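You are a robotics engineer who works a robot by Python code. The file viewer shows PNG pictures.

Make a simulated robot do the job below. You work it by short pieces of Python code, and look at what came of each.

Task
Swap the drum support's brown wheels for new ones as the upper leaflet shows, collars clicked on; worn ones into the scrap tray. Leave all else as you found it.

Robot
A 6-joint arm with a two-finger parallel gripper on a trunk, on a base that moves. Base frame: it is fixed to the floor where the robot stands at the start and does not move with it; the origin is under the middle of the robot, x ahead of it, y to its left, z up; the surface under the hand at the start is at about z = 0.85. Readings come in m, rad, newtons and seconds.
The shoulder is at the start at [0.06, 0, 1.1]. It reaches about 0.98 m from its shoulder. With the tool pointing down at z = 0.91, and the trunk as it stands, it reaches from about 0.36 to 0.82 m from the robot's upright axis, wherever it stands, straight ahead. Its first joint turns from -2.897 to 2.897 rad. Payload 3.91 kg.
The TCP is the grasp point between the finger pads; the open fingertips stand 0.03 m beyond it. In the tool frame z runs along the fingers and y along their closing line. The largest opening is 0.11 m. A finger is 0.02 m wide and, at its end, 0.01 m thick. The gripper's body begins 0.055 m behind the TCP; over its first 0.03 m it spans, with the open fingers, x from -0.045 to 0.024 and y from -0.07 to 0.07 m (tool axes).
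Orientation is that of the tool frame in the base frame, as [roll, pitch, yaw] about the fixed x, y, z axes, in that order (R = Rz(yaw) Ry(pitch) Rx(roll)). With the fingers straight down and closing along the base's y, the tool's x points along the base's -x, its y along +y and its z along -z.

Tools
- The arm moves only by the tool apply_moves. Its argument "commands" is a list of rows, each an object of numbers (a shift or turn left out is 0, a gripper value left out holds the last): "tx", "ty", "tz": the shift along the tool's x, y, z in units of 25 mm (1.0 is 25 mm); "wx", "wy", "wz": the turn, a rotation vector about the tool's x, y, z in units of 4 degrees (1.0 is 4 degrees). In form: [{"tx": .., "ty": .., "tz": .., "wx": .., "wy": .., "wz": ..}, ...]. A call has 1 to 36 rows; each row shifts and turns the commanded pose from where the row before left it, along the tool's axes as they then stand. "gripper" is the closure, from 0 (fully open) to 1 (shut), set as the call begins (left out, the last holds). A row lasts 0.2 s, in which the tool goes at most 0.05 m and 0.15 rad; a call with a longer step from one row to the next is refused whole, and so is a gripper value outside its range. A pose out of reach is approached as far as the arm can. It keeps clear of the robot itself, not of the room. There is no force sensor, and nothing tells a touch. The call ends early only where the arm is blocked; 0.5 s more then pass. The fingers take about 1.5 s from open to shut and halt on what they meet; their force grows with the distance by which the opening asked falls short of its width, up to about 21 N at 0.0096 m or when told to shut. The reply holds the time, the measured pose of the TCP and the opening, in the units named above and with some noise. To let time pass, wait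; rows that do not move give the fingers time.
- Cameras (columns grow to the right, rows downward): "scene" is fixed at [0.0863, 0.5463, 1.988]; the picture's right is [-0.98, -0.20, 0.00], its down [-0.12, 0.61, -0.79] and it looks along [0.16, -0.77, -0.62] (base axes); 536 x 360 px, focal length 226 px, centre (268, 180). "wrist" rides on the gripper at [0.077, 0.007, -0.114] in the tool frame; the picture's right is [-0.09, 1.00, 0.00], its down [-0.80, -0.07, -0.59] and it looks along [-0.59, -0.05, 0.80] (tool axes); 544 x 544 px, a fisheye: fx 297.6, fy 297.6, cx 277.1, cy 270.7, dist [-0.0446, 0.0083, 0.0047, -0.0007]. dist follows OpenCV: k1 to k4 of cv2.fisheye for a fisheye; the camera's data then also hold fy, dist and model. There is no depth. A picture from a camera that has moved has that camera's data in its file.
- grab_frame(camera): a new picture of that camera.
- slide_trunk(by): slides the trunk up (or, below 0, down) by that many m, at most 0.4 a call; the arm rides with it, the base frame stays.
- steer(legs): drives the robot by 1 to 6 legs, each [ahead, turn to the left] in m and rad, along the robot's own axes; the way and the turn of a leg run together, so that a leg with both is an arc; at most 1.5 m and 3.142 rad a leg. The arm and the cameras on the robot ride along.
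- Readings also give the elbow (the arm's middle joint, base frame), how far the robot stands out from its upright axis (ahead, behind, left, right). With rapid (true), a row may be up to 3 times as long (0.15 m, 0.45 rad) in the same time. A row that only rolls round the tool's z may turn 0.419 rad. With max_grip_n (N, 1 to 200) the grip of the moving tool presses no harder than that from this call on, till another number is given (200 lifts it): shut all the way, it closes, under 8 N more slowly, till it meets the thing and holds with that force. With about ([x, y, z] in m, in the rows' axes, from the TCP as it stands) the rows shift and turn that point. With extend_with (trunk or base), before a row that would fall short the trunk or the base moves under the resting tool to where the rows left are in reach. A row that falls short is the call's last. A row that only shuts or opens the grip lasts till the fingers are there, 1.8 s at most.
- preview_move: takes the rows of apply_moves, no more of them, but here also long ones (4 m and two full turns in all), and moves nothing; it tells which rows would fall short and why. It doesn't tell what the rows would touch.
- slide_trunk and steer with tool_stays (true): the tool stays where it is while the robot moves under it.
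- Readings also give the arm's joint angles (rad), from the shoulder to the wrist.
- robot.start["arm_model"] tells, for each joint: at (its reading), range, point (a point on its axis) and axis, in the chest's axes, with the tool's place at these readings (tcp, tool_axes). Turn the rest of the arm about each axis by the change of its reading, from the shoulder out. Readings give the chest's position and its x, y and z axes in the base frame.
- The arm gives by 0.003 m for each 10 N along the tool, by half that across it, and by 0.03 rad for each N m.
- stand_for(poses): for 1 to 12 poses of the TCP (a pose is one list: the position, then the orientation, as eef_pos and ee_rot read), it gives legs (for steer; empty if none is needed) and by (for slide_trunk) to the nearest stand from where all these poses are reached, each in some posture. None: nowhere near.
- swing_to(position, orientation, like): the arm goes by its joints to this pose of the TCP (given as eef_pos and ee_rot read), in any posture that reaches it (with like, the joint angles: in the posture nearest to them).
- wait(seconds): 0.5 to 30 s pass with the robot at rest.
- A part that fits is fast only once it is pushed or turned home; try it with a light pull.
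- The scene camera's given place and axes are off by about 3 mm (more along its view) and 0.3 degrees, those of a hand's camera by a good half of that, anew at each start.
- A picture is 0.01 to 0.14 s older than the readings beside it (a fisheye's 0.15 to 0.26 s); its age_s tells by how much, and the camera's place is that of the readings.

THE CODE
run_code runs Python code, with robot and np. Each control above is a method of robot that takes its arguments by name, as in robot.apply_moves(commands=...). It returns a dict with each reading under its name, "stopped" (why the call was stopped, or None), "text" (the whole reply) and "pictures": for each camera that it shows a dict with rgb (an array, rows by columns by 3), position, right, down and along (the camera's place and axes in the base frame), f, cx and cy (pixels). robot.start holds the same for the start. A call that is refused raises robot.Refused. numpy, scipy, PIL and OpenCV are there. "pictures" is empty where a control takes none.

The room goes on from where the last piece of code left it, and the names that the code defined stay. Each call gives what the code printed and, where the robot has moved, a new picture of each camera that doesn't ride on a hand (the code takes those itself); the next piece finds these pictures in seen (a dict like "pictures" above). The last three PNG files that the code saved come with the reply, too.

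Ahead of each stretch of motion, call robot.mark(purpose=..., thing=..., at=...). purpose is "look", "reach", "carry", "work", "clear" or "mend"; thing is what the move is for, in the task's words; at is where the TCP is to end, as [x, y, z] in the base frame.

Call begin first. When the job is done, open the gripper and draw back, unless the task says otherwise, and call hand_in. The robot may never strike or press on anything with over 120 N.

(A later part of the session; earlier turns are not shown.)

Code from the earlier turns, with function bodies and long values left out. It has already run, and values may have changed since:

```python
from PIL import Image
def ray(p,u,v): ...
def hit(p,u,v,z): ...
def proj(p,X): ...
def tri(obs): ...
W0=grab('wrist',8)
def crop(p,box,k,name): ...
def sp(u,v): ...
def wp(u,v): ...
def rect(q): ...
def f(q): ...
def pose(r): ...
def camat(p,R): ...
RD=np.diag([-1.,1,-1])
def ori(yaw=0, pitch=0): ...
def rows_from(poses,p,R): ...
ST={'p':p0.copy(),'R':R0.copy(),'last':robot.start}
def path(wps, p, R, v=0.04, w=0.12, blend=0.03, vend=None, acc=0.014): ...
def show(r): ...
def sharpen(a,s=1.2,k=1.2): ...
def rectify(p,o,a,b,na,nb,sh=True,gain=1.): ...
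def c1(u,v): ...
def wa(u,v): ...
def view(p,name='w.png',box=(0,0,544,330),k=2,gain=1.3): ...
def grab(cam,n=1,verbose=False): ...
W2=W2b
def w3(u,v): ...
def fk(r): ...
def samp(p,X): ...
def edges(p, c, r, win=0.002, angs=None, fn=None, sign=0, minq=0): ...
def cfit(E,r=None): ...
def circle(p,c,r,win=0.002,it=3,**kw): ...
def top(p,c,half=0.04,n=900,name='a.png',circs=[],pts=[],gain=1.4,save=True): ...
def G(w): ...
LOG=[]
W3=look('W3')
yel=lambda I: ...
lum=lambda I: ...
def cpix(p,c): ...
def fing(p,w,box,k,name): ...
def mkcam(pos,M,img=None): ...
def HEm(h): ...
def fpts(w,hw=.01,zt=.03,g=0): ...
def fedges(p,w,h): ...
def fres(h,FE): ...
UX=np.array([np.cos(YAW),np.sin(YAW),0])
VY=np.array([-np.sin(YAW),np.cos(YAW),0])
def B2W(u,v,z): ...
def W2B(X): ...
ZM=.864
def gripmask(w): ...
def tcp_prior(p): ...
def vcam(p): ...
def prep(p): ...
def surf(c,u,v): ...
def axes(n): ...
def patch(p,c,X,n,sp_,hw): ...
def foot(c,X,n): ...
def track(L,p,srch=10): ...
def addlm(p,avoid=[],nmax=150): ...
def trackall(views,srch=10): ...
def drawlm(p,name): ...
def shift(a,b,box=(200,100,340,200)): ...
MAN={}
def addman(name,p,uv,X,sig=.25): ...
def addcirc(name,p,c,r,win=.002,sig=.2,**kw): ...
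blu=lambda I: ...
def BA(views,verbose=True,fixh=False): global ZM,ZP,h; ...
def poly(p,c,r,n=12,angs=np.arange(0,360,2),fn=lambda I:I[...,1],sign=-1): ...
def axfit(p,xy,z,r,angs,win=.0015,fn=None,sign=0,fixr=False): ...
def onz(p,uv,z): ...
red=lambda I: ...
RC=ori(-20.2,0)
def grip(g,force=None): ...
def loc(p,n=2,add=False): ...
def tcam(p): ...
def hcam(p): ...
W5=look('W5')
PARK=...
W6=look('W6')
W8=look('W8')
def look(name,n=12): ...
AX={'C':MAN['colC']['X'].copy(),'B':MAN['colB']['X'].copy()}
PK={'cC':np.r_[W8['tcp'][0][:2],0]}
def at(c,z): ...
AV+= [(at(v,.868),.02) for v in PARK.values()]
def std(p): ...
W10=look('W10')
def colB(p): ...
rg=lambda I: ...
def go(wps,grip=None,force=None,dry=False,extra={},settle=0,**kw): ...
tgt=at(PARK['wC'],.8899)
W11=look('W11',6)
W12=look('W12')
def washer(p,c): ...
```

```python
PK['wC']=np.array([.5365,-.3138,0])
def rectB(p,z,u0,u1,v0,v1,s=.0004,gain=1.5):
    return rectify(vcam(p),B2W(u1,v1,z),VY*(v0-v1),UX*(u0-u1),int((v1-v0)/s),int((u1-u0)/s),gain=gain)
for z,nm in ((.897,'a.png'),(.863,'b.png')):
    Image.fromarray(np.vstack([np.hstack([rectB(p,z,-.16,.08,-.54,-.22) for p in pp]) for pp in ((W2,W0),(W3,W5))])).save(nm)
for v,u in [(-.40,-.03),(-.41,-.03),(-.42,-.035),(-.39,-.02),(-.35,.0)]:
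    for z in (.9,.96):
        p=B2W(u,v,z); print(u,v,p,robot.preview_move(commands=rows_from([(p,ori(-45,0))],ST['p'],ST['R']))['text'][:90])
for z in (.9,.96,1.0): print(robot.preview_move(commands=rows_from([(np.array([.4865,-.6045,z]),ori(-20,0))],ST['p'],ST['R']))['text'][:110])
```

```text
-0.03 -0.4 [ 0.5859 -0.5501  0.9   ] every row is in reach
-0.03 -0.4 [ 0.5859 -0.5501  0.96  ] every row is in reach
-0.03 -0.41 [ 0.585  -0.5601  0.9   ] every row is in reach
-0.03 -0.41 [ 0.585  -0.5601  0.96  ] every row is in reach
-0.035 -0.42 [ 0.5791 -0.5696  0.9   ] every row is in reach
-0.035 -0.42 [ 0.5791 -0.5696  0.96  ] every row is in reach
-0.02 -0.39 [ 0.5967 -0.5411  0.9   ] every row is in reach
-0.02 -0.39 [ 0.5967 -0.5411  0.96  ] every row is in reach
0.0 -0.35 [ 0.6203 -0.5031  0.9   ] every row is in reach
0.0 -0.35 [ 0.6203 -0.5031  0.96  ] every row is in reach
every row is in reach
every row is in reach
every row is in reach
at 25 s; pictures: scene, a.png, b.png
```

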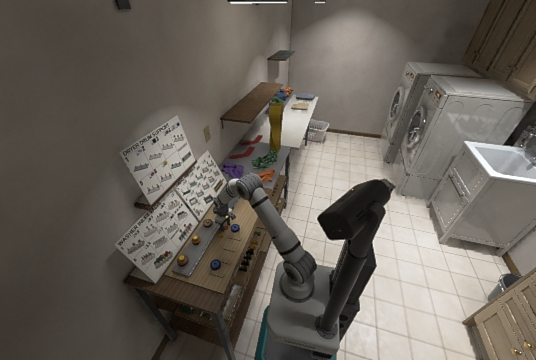

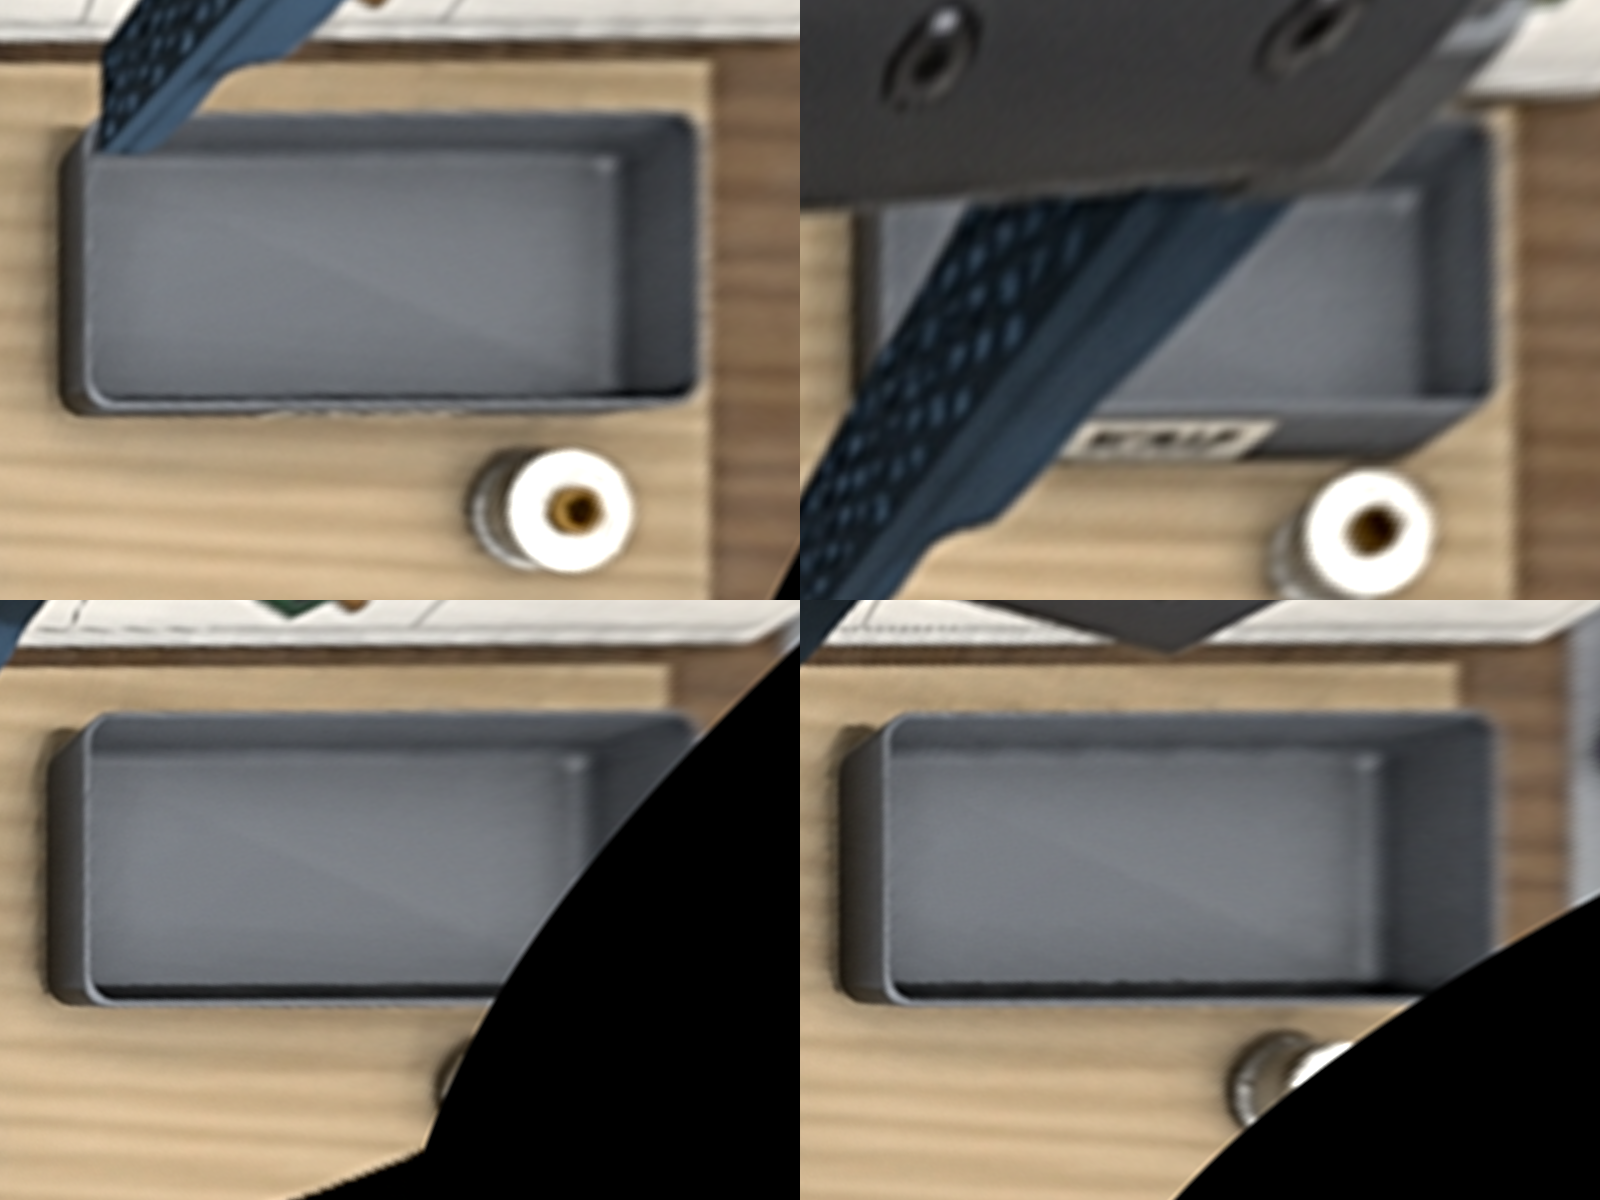

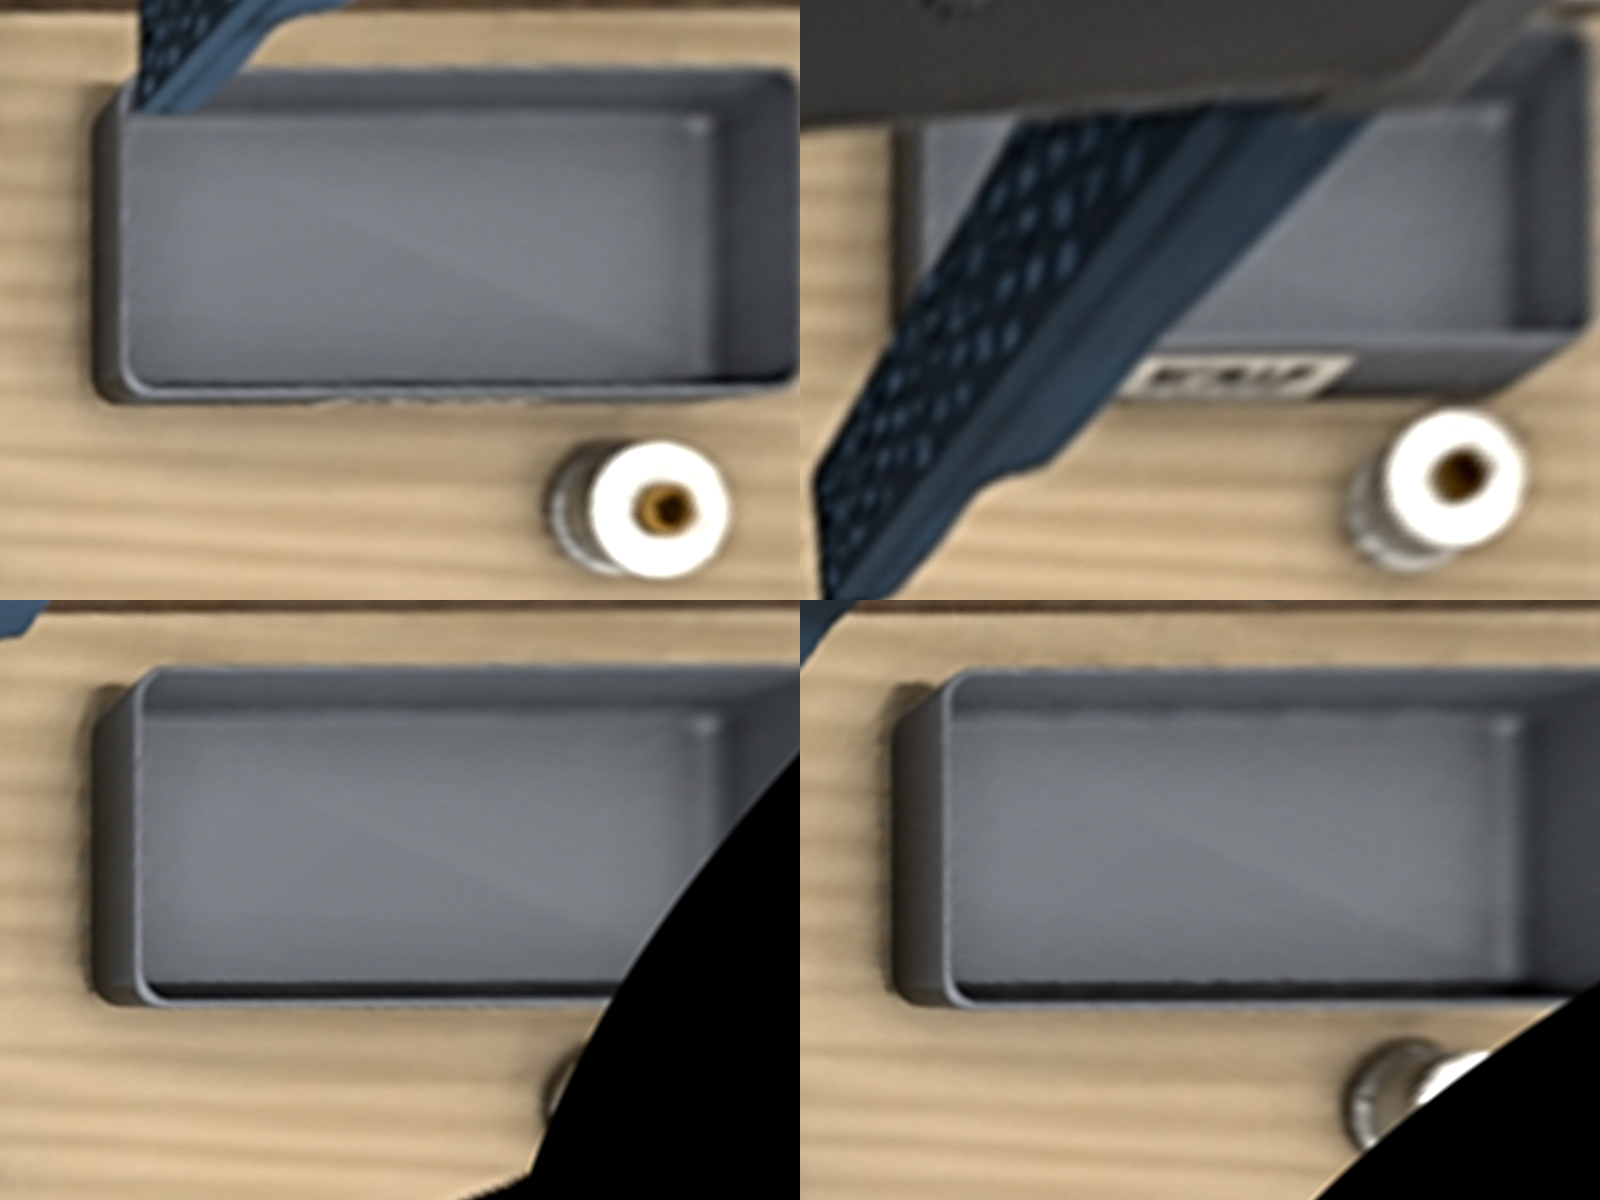

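```python
from scipy.optimize import differential_evolution
RR=[.0285,.025,.0285]
def fpoly(c,r,a,t):
    d=np.array([np.sin(a),np.cos(a)]); n=np.array([np.cos(a),-np.sin(a)])
    return np.array([c+s*d*(r+x)+n*y for s in(-1,1) for x in np.linspace(0,t,5) for y in np.linspace(-.01,.01,5)])
def clear(q):
    q=q.reshape(3,3); m=[]
    for i in range(3):
        c=q[i,:2]; F=fpoly(c,RR[i],q[i,2],.023); f=fpoly(c,RR[i],q[i,2],.016)
        m+=[F[:,0].min()+.078,.032-F[:,0].max(),-.258-F[:,1].max(),c[0]-RR[i]+.078,.032-c[0]-RR[i],-.258-c[1]-RR[i]]
        w=B2W(*c,0); m.append(.005+3*(.778-np.hypot(w[0]-.06,w[1])))
        for j in range(i): m+=[np.linalg.norm(c-q[j,:2])-RR[i]-RR[j],np.linalg.norm(f-q[j,:2],axis=1).min()-RR[j]]
    return -min(m)+1e-3*np.abs(q[:,2]-.26).sum()
s=differential_evolution(clear,[(-.05,0),(-.45,-.39),(-.6,1.3),(-.05,.01),(-.39,-.33),(-.6,1.3),(-.05,.0),(-.33,-.28),(-.6,1.3)],seed=1,maxiter=250,tol=1e-4,popsize=15)
TR=s.x.reshape(3,3); print(TR,np.degrees(TR[:,2]),s.fun)
for q in TR:
    for z in (.9,.98): print(robot.preview_move(commands=rows_from([(B2W(q[0],q[1],z),ori(-5.2-np.degrees(q[2])))],ST['p'],ST['R']))['text'][:100])
```

```text
[[-0.0381 -0.431   0.2591]
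 [-0.0044 -0.3751 -0.3302]
 [-0.023  -0.3129  0.7862]] [ 14.8452 -18.9168  45.0446] -0.010311259045082356
would fall short: row 1 (row 1: the arm is stretched; short by 0.005 m and 0.0 rad; no clear posture
would fall short: row 1 (row 1: the arm is stretched; short by 0.011 m and 0.0 rad; no clear posture
every row is in reach
every row is in reach
every row is in reach
every row is in reach
at 25 s; pictures: scene
```

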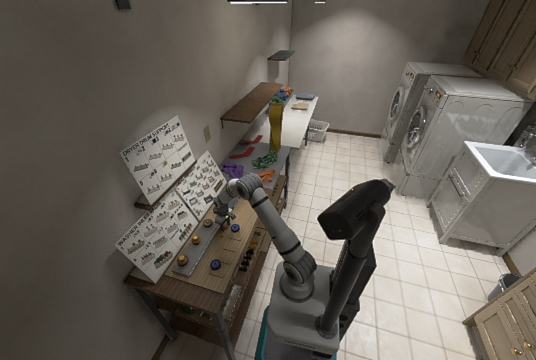

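```python
TR={'C':(B2W(-.040,-.420,0),RC),'B':(B2W(-.005,-.366,0),ori(10)),'A':(B2W(-.024,-.306,0),ori(-50))}
AX['C']=MAN['colC']['X'].copy()
tgt=at(AX['C'],.9335)
robot.mark(purpose='reach',thing='right brown wheel',at=tgt.tolist())
go([(at(ST['p'],.99),RC,.03),(at(tgt,.99),RC,.03),(at(tgt,.955),RC,.025),(tgt,RC,.012)],grip=G(.072),acc=.01,blend=.035)
grip(1)
W13=look('W13'); colB(W13); loc(W13,1)
view(W13,k=3)
```

```text
t 28.4 pos [ 0.6399 -0.2894  0.933 ] err mm [ 0.3 -1.3 -0.5] rot err deg [0.03 0.17 0.11] w 0.0722 stopped None
t 29.5 pos [ 0.6396 -0.2892  0.9329] err mm [ 0.  -1.1 -0.6] rot err deg [0.03 0.17 0.11] w 0.0557 stopped None
colB W13 [ 0.6516 -0.1532  0.9386] 13.22 0.16 60
W13 29; W13 29; W13 n 30 res 0.11 dprior [ 0.1  0.5 -0.4] [-0.03 -0.03  0.03] dcmd (array([ 0.  , -0.28, -1.38]), array([0.01, 0.06, 0.15]))
h [ 1.21  0.31  1.16  1.56  0.7  -4.87 -0.4  -0.07  0.64] ZM 0.8602 0.0009 ZP 0.8763 0.0008 157
  colC [ 0.6395 -0.2881  0.9385] [0.7 0.4 1.3]
  colB [ 0.6507 -0.1536  0.9391] [0.6 0.6 1. ]
  blueR [ 0.4737 -0.3131  0.8816] [0.4 0.4 0.8]
  white [ 0.4864 -0.6044  0.8845] [0.6 1.5 1.5]
  pc [ 0.5723 -0.3323  0.8759] [0.5 1.1 3.3]
  s1 [ 0.493  -0.2588  0.8652] [0.5 0.5 1.4]
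  s1b [ 0.4937 -0.2417  0.8623] [0.4 0.4 1.2]
at 30 s; pictures: scene, w.png
```

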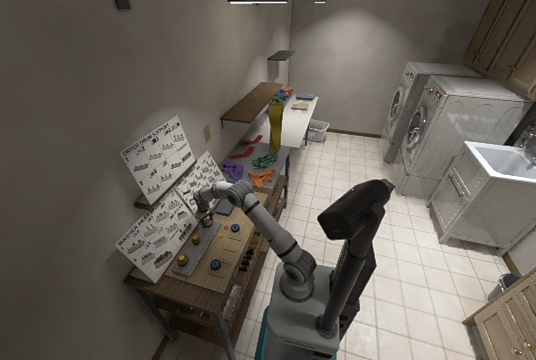

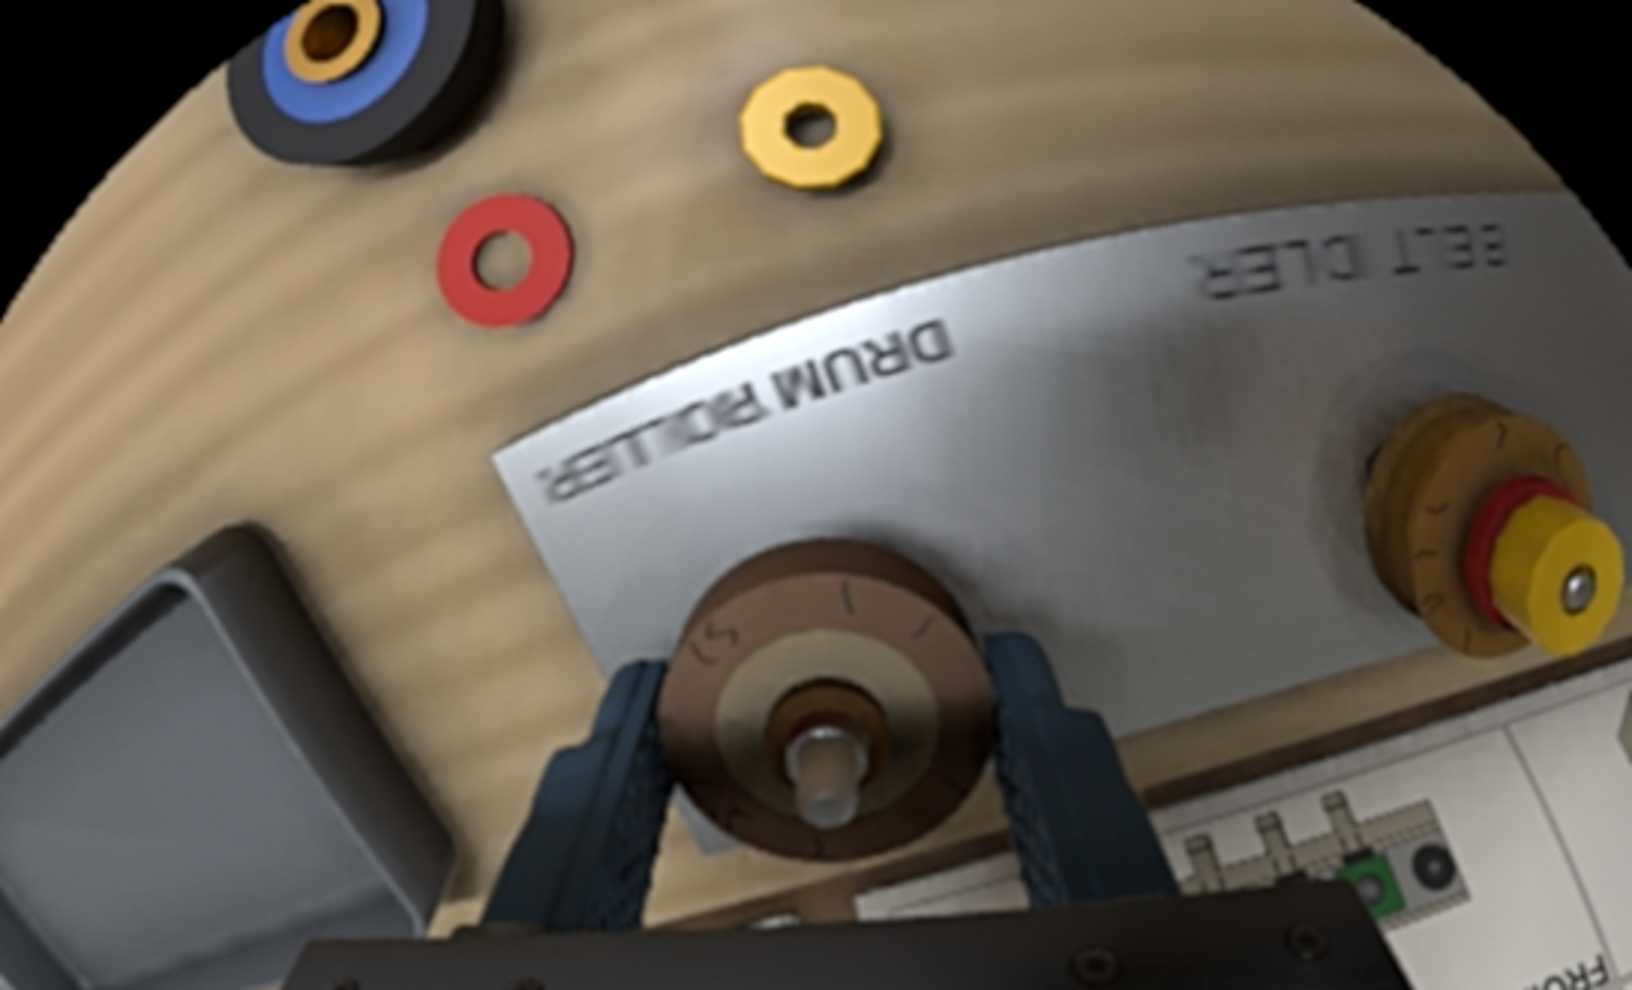

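```python
print('hub in hand',circle(hcam(W13),(0,0,-.015),.019,.002,fn=red,sign=1)[:3])
c,Rt=TR['C']; tgt=at(c,.9012)
wps=[(at(ST['p'],.985),RC,.014),(at(ST['p'],1.008),RC,.025),(at(tgt,.965)+[.003,.006,0],Rt,.04),(at(tgt,.915),Rt,.025),(tgt,Rt,.008)]
go(wps,acc=.01,blend=.025,dry=True)
robot.mark(purpose='carry',thing='right brown wheel to the scrap tray',at=tgt.tolist())
go(wps,acc=.01,blend=.025)
W14=look('W14'); W14['sp']=.0016; view(W14,k=3)
```

```text
hub in hand (array([-0.0002,  0.0001, -0.015 ]), np.float64(0.01911532759527317), np.float64(0.1973597276656563))
18 every row is in reach
t 33.5 pos [ 0.5742 -0.5694  0.901 ] err mm [ 0.1 -0.3 -0.2] rot err deg [-0.01  0.07  0.11] w 0.0557 stopped None
at 34 s; pictures: scene, w.png
```

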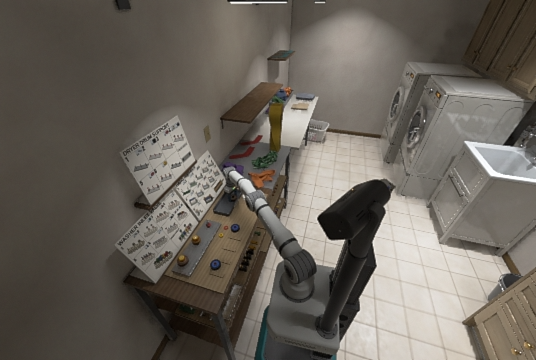

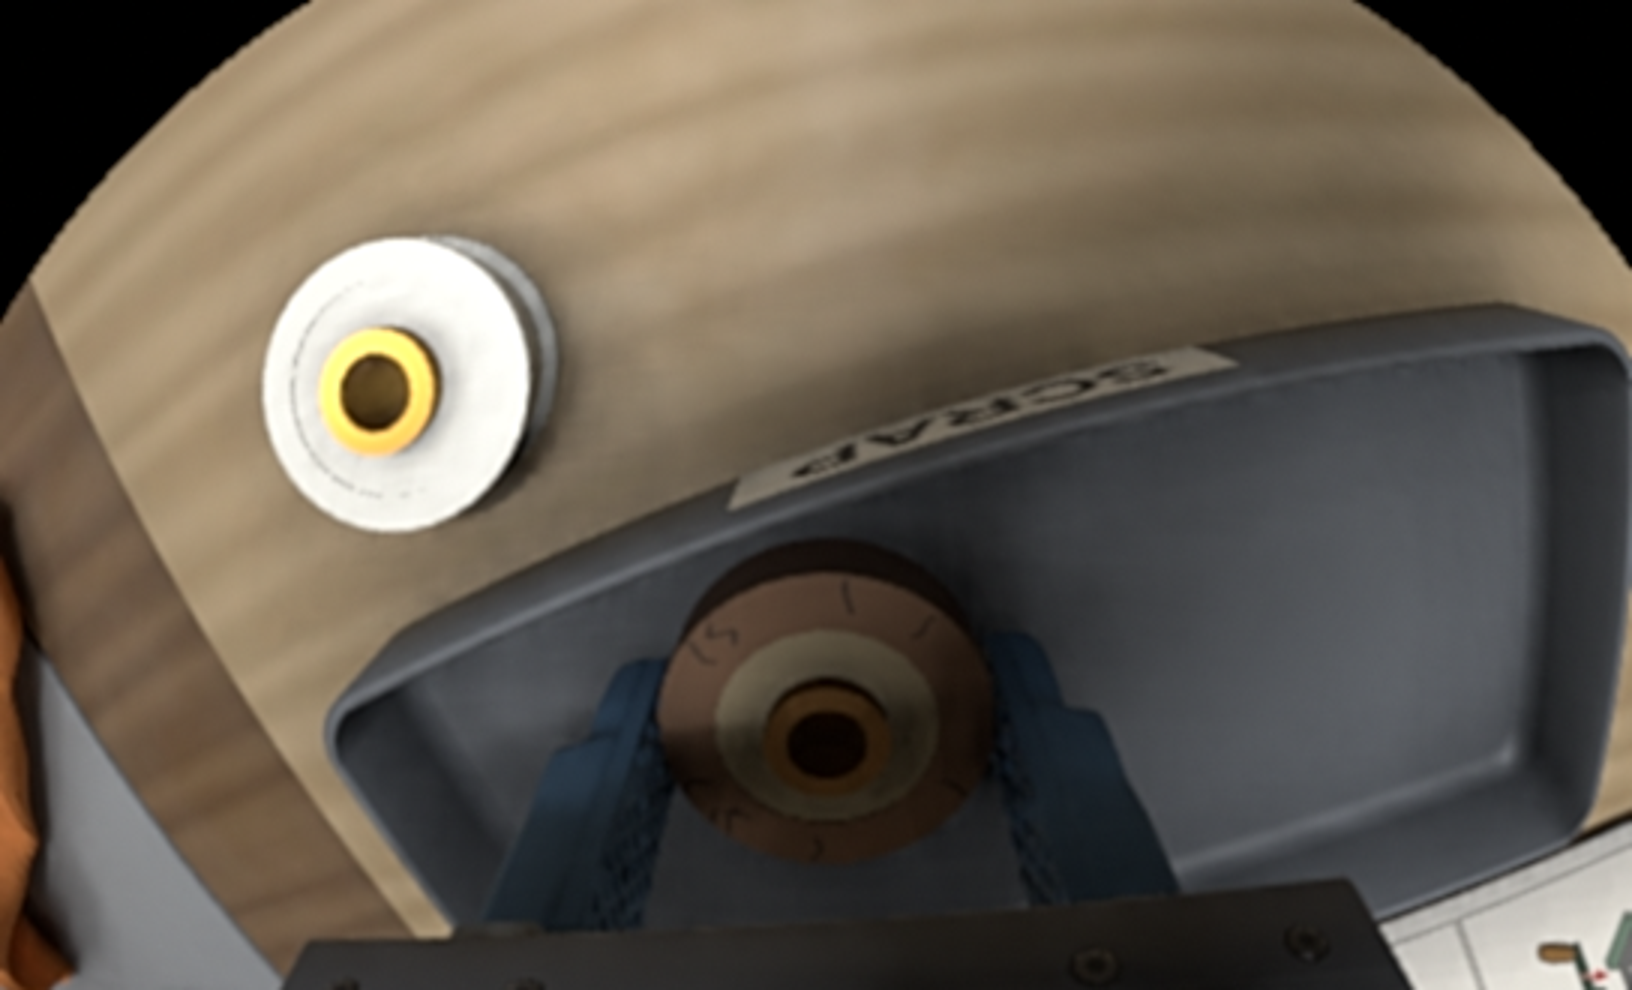

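```python
robot.mark(purpose='clear',thing='right brown wheel',at=at(ST['p'],.95).tolist())
grip(G(.072))
W15=look('W15')
print('hub',circle(hcam(W14),(0,0,-.015),.019,.002,fn=red,sign=1)[:3],circle(hcam(W15),(0,0,-.015),.019,.002,fn=red,sign=1)[:3])
view(W15,'a.png')
LOG.remove(W14)
cw=circle(vcam(W15),(.4864,-.6044,.8858),.0108,.003,fn=lambda I:I[...,2],sign=1); print(cw[:3])
tgt=at(MAN['blueR']['X'],.8998)
robot.mark(purpose='reach',thing='new blue wheel',at=tgt.tolist())
go([(at(ST['p'],.965)+[-.002,.003,0],RC,.025),(at(tgt,.96),RC,.045),(at(tgt,.915),RC,.025),(tgt,RC,.012)],acc=.012,blend=.028,settle=1)
W16=look('W16'); view(W16,k=3)
```

```text
t 34.3 pos [ 0.5737 -0.5689  0.8993] err mm [-0.4  0.2 -1.9] rot err deg [-0.01  0.07  0.11] w 0.0716 stopped None
hub (array([-0.0002, -0.    , -0.015 ]), np.float64(0.019067617245470413), np.float64(0.15877702462589738)) (array([ 0.0005, -0.0003, -0.015 ]), np.float64(0.01928848552896181), np.float64(0.21238169946755614))
Traceback (most recent call last):
  File "code34", line 7, in <module>
    LOG.remove(W14)
    ~~~~~~~~~~^^^^^
ValueError: The truth value of an array with more than one element is ambiguous. Use a.any() or a.all()
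at 34 s; pictures: scene, a.png
```

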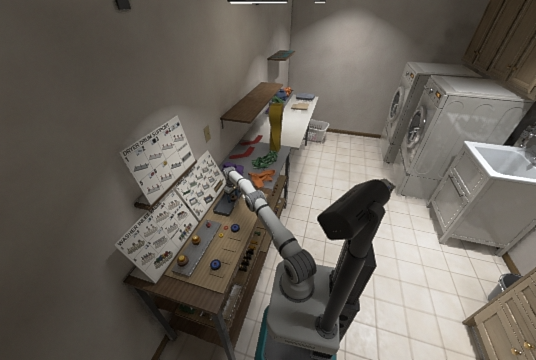

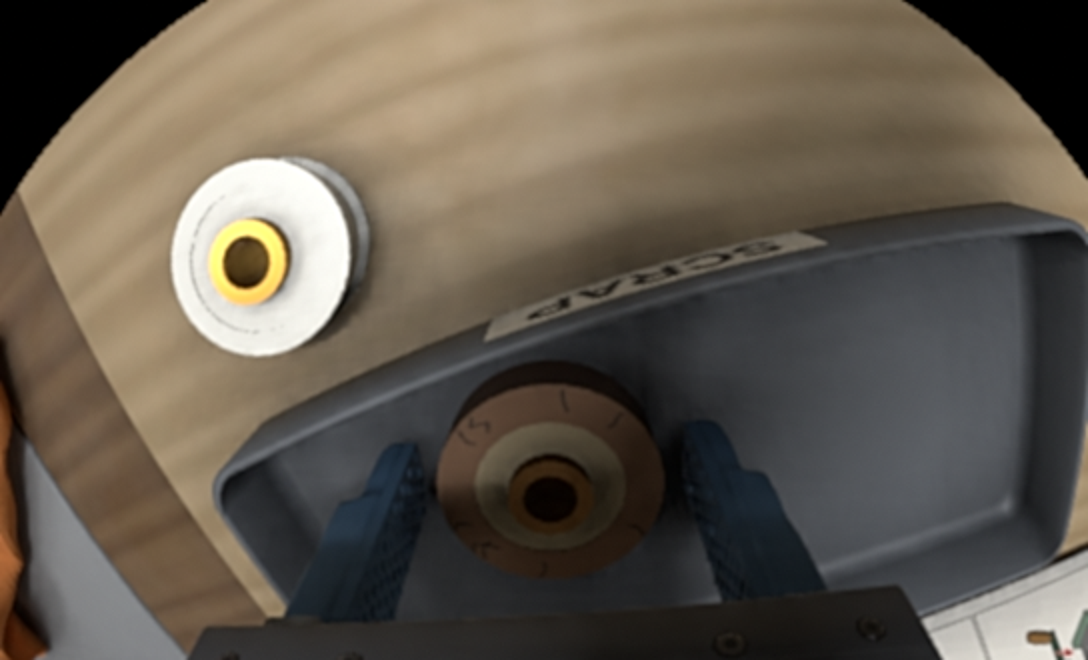

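```python
def drop(*ps):
    LOG[:]=[q for q in LOG if not any(q is p for p in ps)]
drop(W14,W15)
cw=circle(vcam(W15),(.4864,-.6044,.8858),.0108,.003,fn=lambda I:I[...,2],sign=1); print(cw[:3])
tgt=at(MAN['blueR']['X'],.8998)
robot.mark(purpose='reach',thing='new blue wheel',at=tgt.tolist())
go([(at(ST['p'],.965)+[-.002,.003,0],RC,.025),(at(tgt,.96),RC,.045),(at(tgt,.915),RC,.025),(tgt,RC,.012)],acc=.012,blend=.028,settle=1)
W16=look('W16'); view(W16,k=3)
print('hub',circle(hcam(W16),(0,0,-.018),.019,.003,fn=lambda I:I[...,2],sign=-1)[:3])
```

```text
(array([ 0.486 , -0.6043,  0.8858]), np.float64(0.011149216510689588), np.float64(0.15177435609165651))
t 37.7 pos [ 0.4729 -0.3153  0.9001] err mm [-0.8 -2.2  0.3] rot err deg [-0.01  0.07  0.11] w 0.0716 stopped None
hub (array([ 0.0009,  0.001 , -0.018 ]), np.float64(0.01883868875242625), np.float64(0.009546177137817469))
at 38 s; pictures: scene, w.png
```

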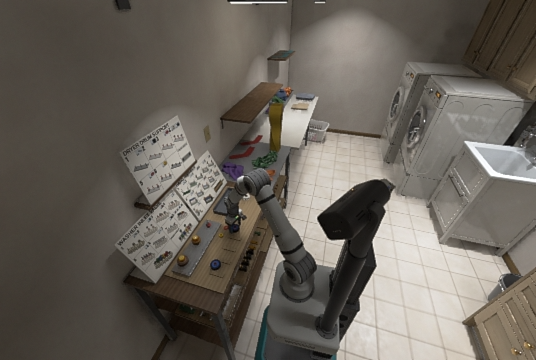

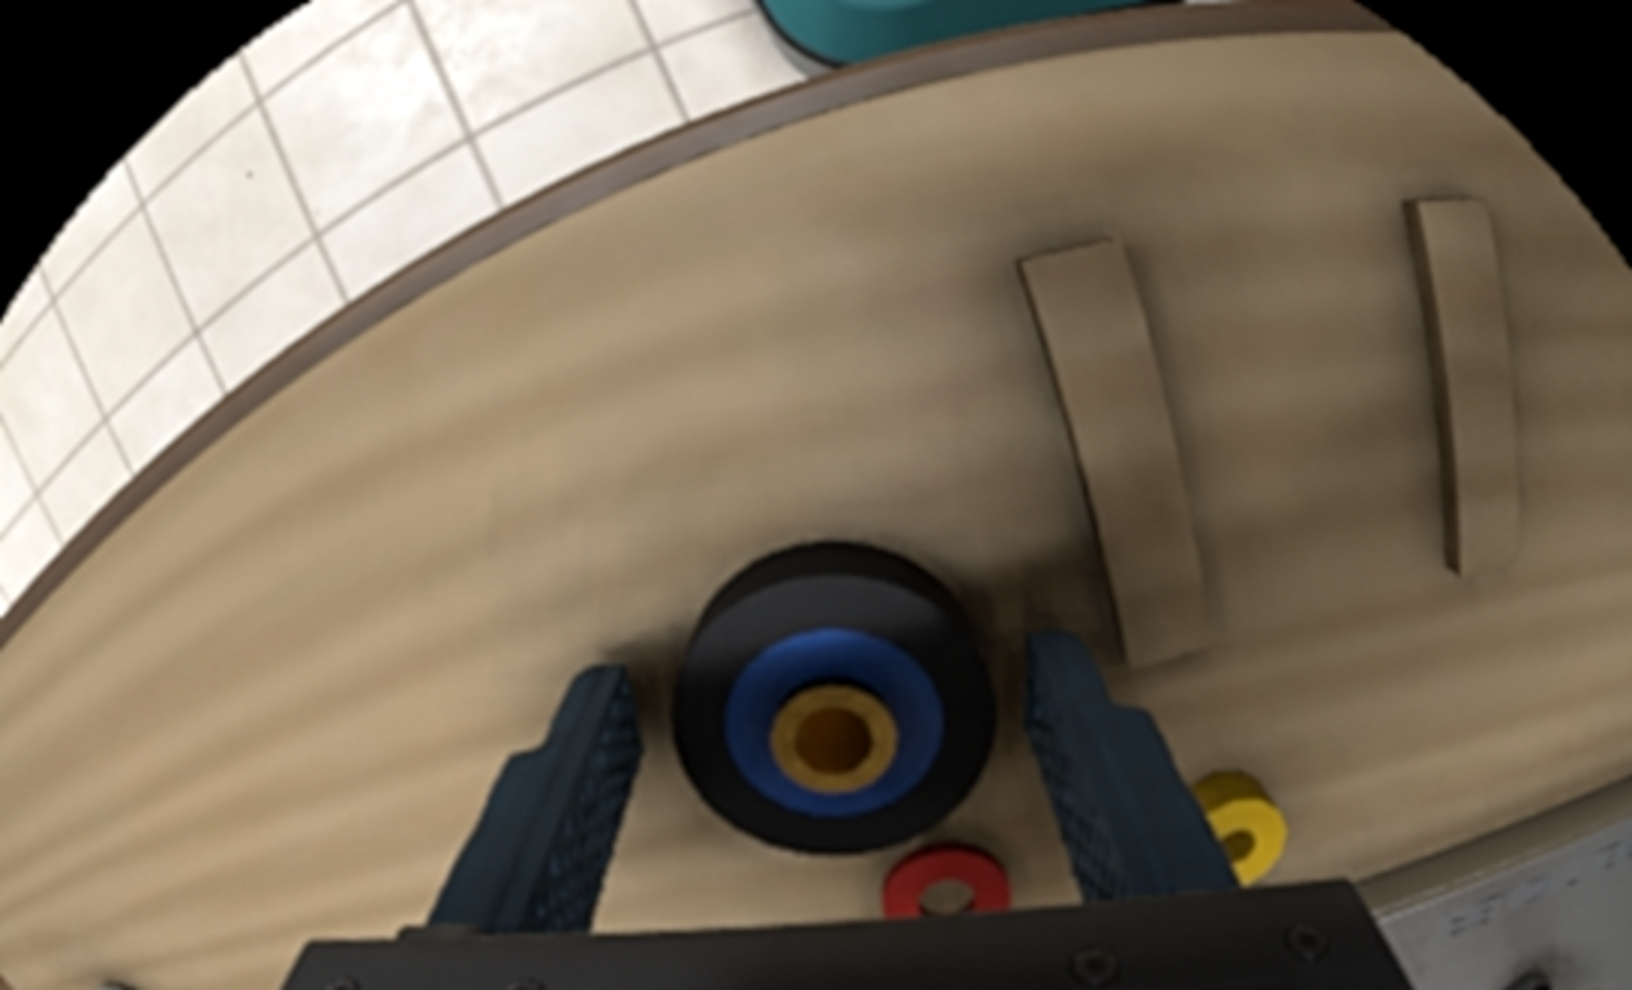

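```python
S2=grab('scene',10); crop(S2,(185,205,240,255),14,'a.png')
loc(W16,1); print(W16['tcp'][0])
grip(1)
W17=look('W17'); loc(W17,1)
print('hub',circle(hcam(W17),(0,0,.8816-W17['tcp'][0][2]),.019,.003,fn=lambda I:I[...,2],sign=-1)[:3])
AV+=[(at(PK['cC'],.868),.02)]
tgt=at(AX['C'],.988)+[-.0008,0,0]
robot.mark(purpose='carry',thing='new blue wheel to the right axle',at=at(AX['C'],.9355).tolist())
go([(at(ST['p'],.95),RC,.025),(at(tgt,1.005)+[-.06,-.008,0],RC,.035),(at(tgt,1.005),RC,.025),(tgt,RC,.012)],acc=.012,blend=.03,settle=1)
W18=look('W18'); colB(W18); loc(W18,1); view(W18,k=3)
```

```text
W16 6; W16 10; W16 n 10 res 0.18 dprior [ 0.4  0.9 -0.5] [-0.01 -0.   -0.01] dcmd (array([-0.82, -0.58, -0.94]), array([0.02, 0.06, 0.13]))
h [ 1.16  0.32  1.14  1.67  1.09 -4.92 -0.39 -0.07  0.64] ZM 0.8603 0.0009 ZP 0.8763 0.0008 157
  colC [ 0.6396 -0.2883  0.9385] [0.7 0.4 1.3]
  colB [ 0.6508 -0.1536  0.939 ] [0.6 0.5 1. ]
  blueR [ 0.4736 -0.3132  0.8816] [0.4 0.4 0.8]
  white [ 0.4863 -0.6047  0.8844] [0.6 1.5 1.5]
  pc [ 0.5722 -0.3324  0.8758] [0.5 1.1 3.3]
  s1 [ 0.4929 -0.259   0.8651] [0.5 0.5 1.4]
  s1b [ 0.4937 -0.2418  0.8622] [0.4 0.4 1.2]
[ 0.4728 -0.3137  0.8989]
t 39.2 pos [ 0.4732 -0.3149  0.8999] err mm [-0.5 -1.8  0.1] rot err deg [0.03 0.17 0.11] w 0.0562 stopped None
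W17 12; W17 8; W17 n 8 res 0.47 dprior [ 0.6  0.7 -1.3] [-0.04 -0.    0.02] dcmd (array([-0.14, -0.67, -1.79]), array([0.  , 0.07, 0.16]))
h [ 1.09  0.4   1.12  2.18  1.57 -4.84 -0.39 -0.07  0.64] ZM 0.8601 0.0008 ZP 0.8761 0.0008 158
  colC [ 0.6397 -0.2884  0.9384] [0.7 0.4 1.3]
  colB [ 0.6509 -0.1535  0.9389] [0.6 0.5 0.9]
  blueR [ 0.4734 -0.3135  0.8815] [0.3 0.3 0.8]
  white [ 0.4862 -0.6048  0.885 ] [0.6 1.4 1.5]
  pc [ 0.5722 -0.3327  0.8757] [0.5 1.1 3.3]
  s1 [ 0.4927 -0.2591  0.865 ] [0.5 0.5 1.4]
  s1b [ 0.4935 -0.2419  0.8621] [0.4 0.4 1.2]
hub (array([-0.    ,  0.0001, -0.0164]), np.float64(0.018730287589038743), np.float64(0.005609547765569184))
t 42.0 pos [ 0.6377 -0.2887  0.9881] err mm [-1.1 -0.6  0.1] rot err deg [0.03 0.17 0.11] w 0.0562 stopped None
colB W18 [ 0.6494 -0.1546  0.9389] 12.86 0.08 60
W18 51; W18 51; W18 n 52 res 0.05 dprior [0.7 0.1 1.2] [-0.   -0.02  0.02] dcmd (array([ 0.49, -0.08,  1.64]), array([0.04, 0.07, 0.16]))
h [ 1.07  0.4   1.12  2.17  1.72 -4.82 -0.39 -0.07  0.64] ZM 0.8601 0.0008 ZP 0.8762 0.0008 166
  colC [ 0.6394 -0.2884  0.9384] [0.7 0.3 1.3]
  colB [ 0.6507 -0.1537  0.9389] [0.6 0.5 0.9]
  blueR [ 0.4733 -0.3134  0.8816] [0.3 0.3 0.8]
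  white [ 0.4861 -0.6045  0.885 ] [0.6 1.4 1.5]
  pc [ 0.572  -0.3326  0.8758] [0.5 1.1 3.3]
  s1 [ 0.4927 -0.2591  0.8651] [0.5 0.4 1.4]
  s1b [ 0.4934 -0.2419  0.8622] [0.4 0.3 1.2]
at 42 s; pictures: scene, a.png, w.png
```

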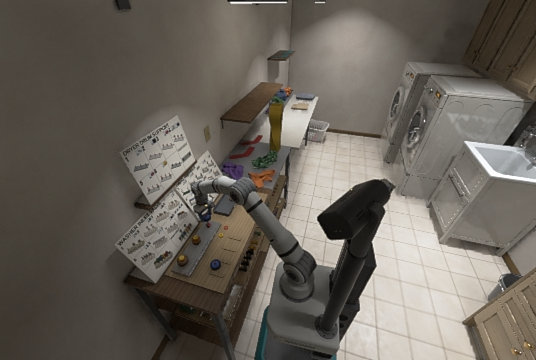

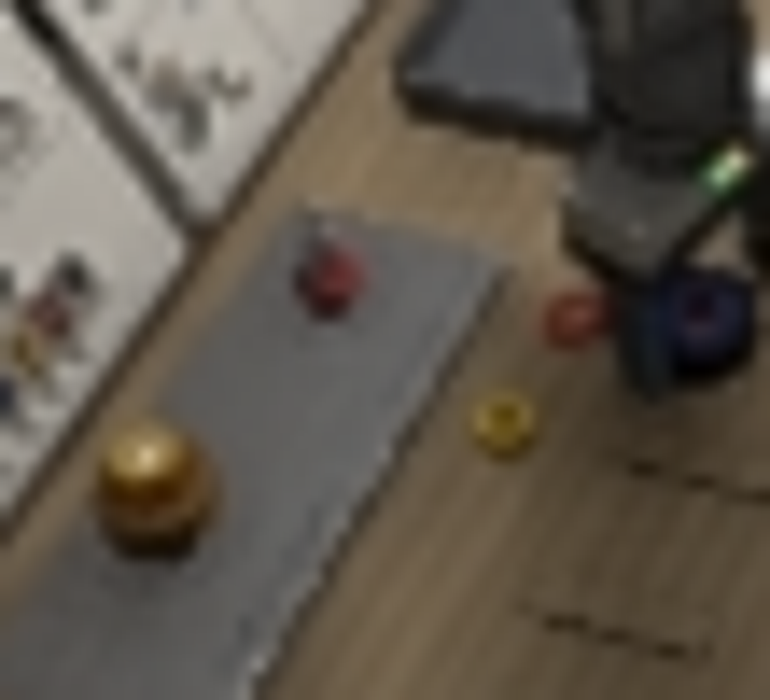

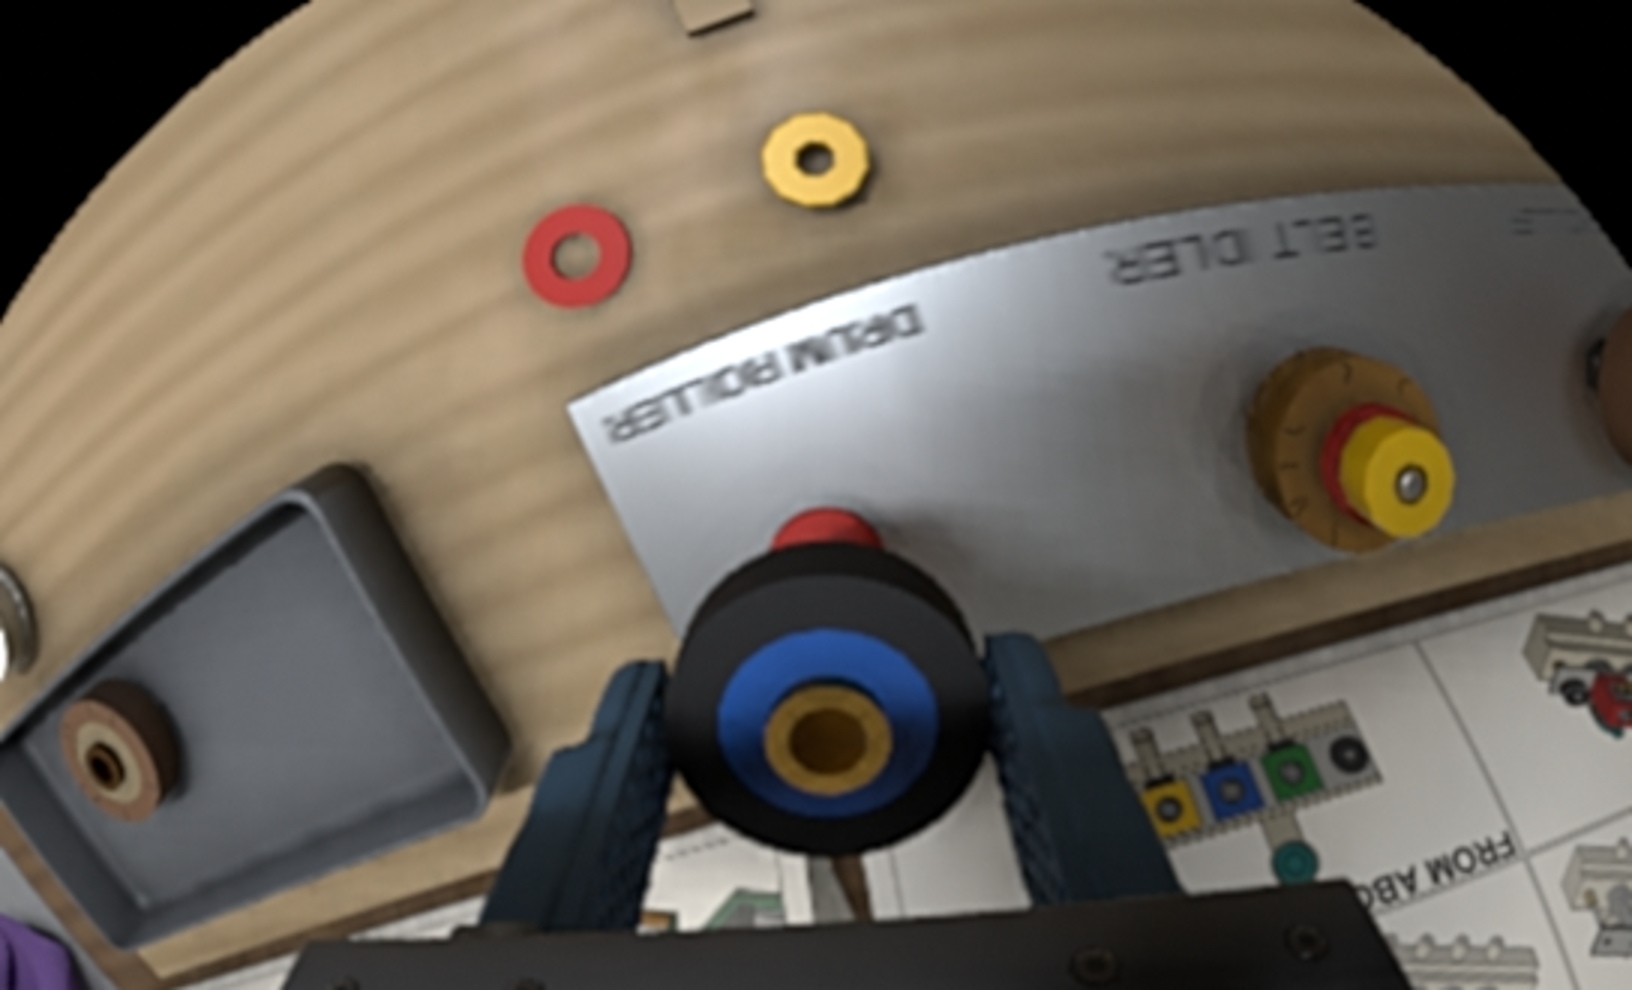

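```python
drop(W16,W17); BA(LOG,1)
def inhand(p,z0,r0,rtrue,**kw):
    c=hcam(p); cc,rr,e,E=circle(c,(0,0,z0),r0,**kw); X=c['position']+(cc-c['position'])*rtrue/rr
    print('in hand',np.round(cc*1000,2),'r',round(rr*1000,2),'e',round(e,2),len(E),'-> by size',np.round(X*1000,2)); return cc,X
def h2w(p,X): return p['tcp'][0]+p['tcp'][1]@RD@X
for p in (W6,W8,W11,W12,W5): print(p['name'],circle(vcam(p),MAN['blueR']['X'],.019,.002,fn=lambda I:I[...,2],sign=-1)[1])
cc,X=inhand(W18,-.018,.019,.01903,fn=lambda I:I[...,2],sign=-1)
cc,X2=inhand(W18,-.014,.0108,.0108,fn=lambda I:I[...,0],sign=-1)
print(h2w(W18,X),h2w(W18,X2),MAN['colC']['X'])
print('lower washer',circle(vcam(W18),at(MAN['colC']['X'],.8955),.015,.002,fn=rg,sign=-1,angs=np.r_[95:225:3])[:3])
print(axfit(W18,MAN['colC']['X'][:2],.894,.0152,np.r_[95:225:3],fn=rg,sign=-1,fixr=True))
```

```text
W18 n 52 res 0.05 dprior [0.7 0.3 0.9] [-0.   -0.02  0.02] dcmd (array([0.46, 0.11, 1.39]), array([0.04, 0.07, 0.16]))
h [ 1.19  0.3   1.14  1.48  0.85 -4.86 -0.4  -0.07  0.64] ZM 0.8604 0.0009 ZP 0.8765 0.0008 165
  colC [ 0.6393 -0.2881  0.9386] [0.7 0.4 1.3]
  colB [ 0.6505 -0.1538  0.9392] [0.6 0.5 0.9]
  blueR [ 0.4736 -0.313   0.8817] [0.4 0.4 0.8]
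  white [ 0.4862 -0.6042  0.8845] [0.6 1.5 1.5]
  pc [ 0.5721 -0.3322  0.876 ] [0.5 1.1 3.3]
  s1 [ 0.4929 -0.2588  0.8653] [0.5 0.5 1.4]
  s1b [ 0.4937 -0.2417  0.8624] [0.4 0.4 1.2]
W6 0.018848236496159573
W8 0.018848319516391238
W11 0.0189110628786017
W12 0.018931978876402977
W5 0.018986435116568733
in hand [  0.9    0.03 -18.  ] r 18.97 e 0.08 60 -> by size [  1.14   0.01 -18.39]
in hand [  1.18   0.02 -14.  ] r 10.79 e 0.01 60 -> by size [  1.29   0.   -14.17]
[ 0.6403 -0.2883  0.971 ] [ 0.6404 -0.2884  0.9752] [ 0.6393 -0.2881  0.9386]
lower washer (array([ 0.6374, -0.2877,  0.8955]), np.float64(0.014038828144865937), np.float64(0.006028561150124567))
(np.float64(0.8933), np.float64(15.2), 44, np.float64(0.14))
at 42 s; pictures: none, as the robot has not moved
```

```python
xy=ST['p'][:2]+[-.001,.0002]
robot.mark(purpose='work',thing='new blue wheel onto the right axle',at=at(xy,.9355).tolist())
go([(at(xy,.982),RC,.006),(at(xy,.962),RC,.007),(at(xy,.942),RC,.01),(at(xy,.9355),RC,.006)],acc=.006,blend=.002,settle=1)
W19=look('W19'); colB(W19); loc(W19,1); view(W19,k=3)
cc,X=inhand(W19,-.018,.019,.01895,fn=lambda I:I[...,2],sign=-1); print(h2w(W19,X),h2w(W19,cc))
```

```text
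t 44.2 pos [ 0.6386 -0.2878  0.9419] err mm [0.8 0.1 6.4] rot err deg [-0.01  0.07  0.11] w 0.0563 stopped None
colB W19 [ 0.6509 -0.1528  0.9392] 13.0 0.15 60
W19 32; W19 32; W19 n 33 res 0.05 dprior [ 0.1 -0.2 -0.7] [0. 0. 0.] dcmd (array([ 0.67, -0.2 ,  6.15]), array([-0.05,  0.04,  0.16]))
h [ 1.22  0.29  1.14  1.43  0.7  -4.9  -0.4  -0.08  0.64] ZM 0.8606 0.0009 ZP 0.8766 0.0008 165
  colC [ 0.6392 -0.2881  0.9387] [0.7 0.4 1.3]
  colB [ 0.6504 -0.1537  0.9393] [0.6 0.5 0.9]
  blueR [ 0.4736 -0.313   0.8818] [0.4 0.4 0.8]
  white [ 0.4862 -0.6041  0.8846] [0.6 1.5 1.5]
  pc [ 0.5721 -0.3321  0.8761] [0.5 1.1 3.3]
  s1 [ 0.4929 -0.2588  0.8654] [0.5 0.5 1.4]
  s1b [ 0.4937 -0.2417  0.8626] [0.4 0.4 1.2]
in hand [  6.25  -0.82 -18.  ] r 21.07 e 0.2 51 -> by size [-2.26  0.05 -4.68]
[ 0.6363 -0.2873  0.937 ] [ 0.644  -0.291   0.9237]
at 44 s; pictures: scene, w.png
```

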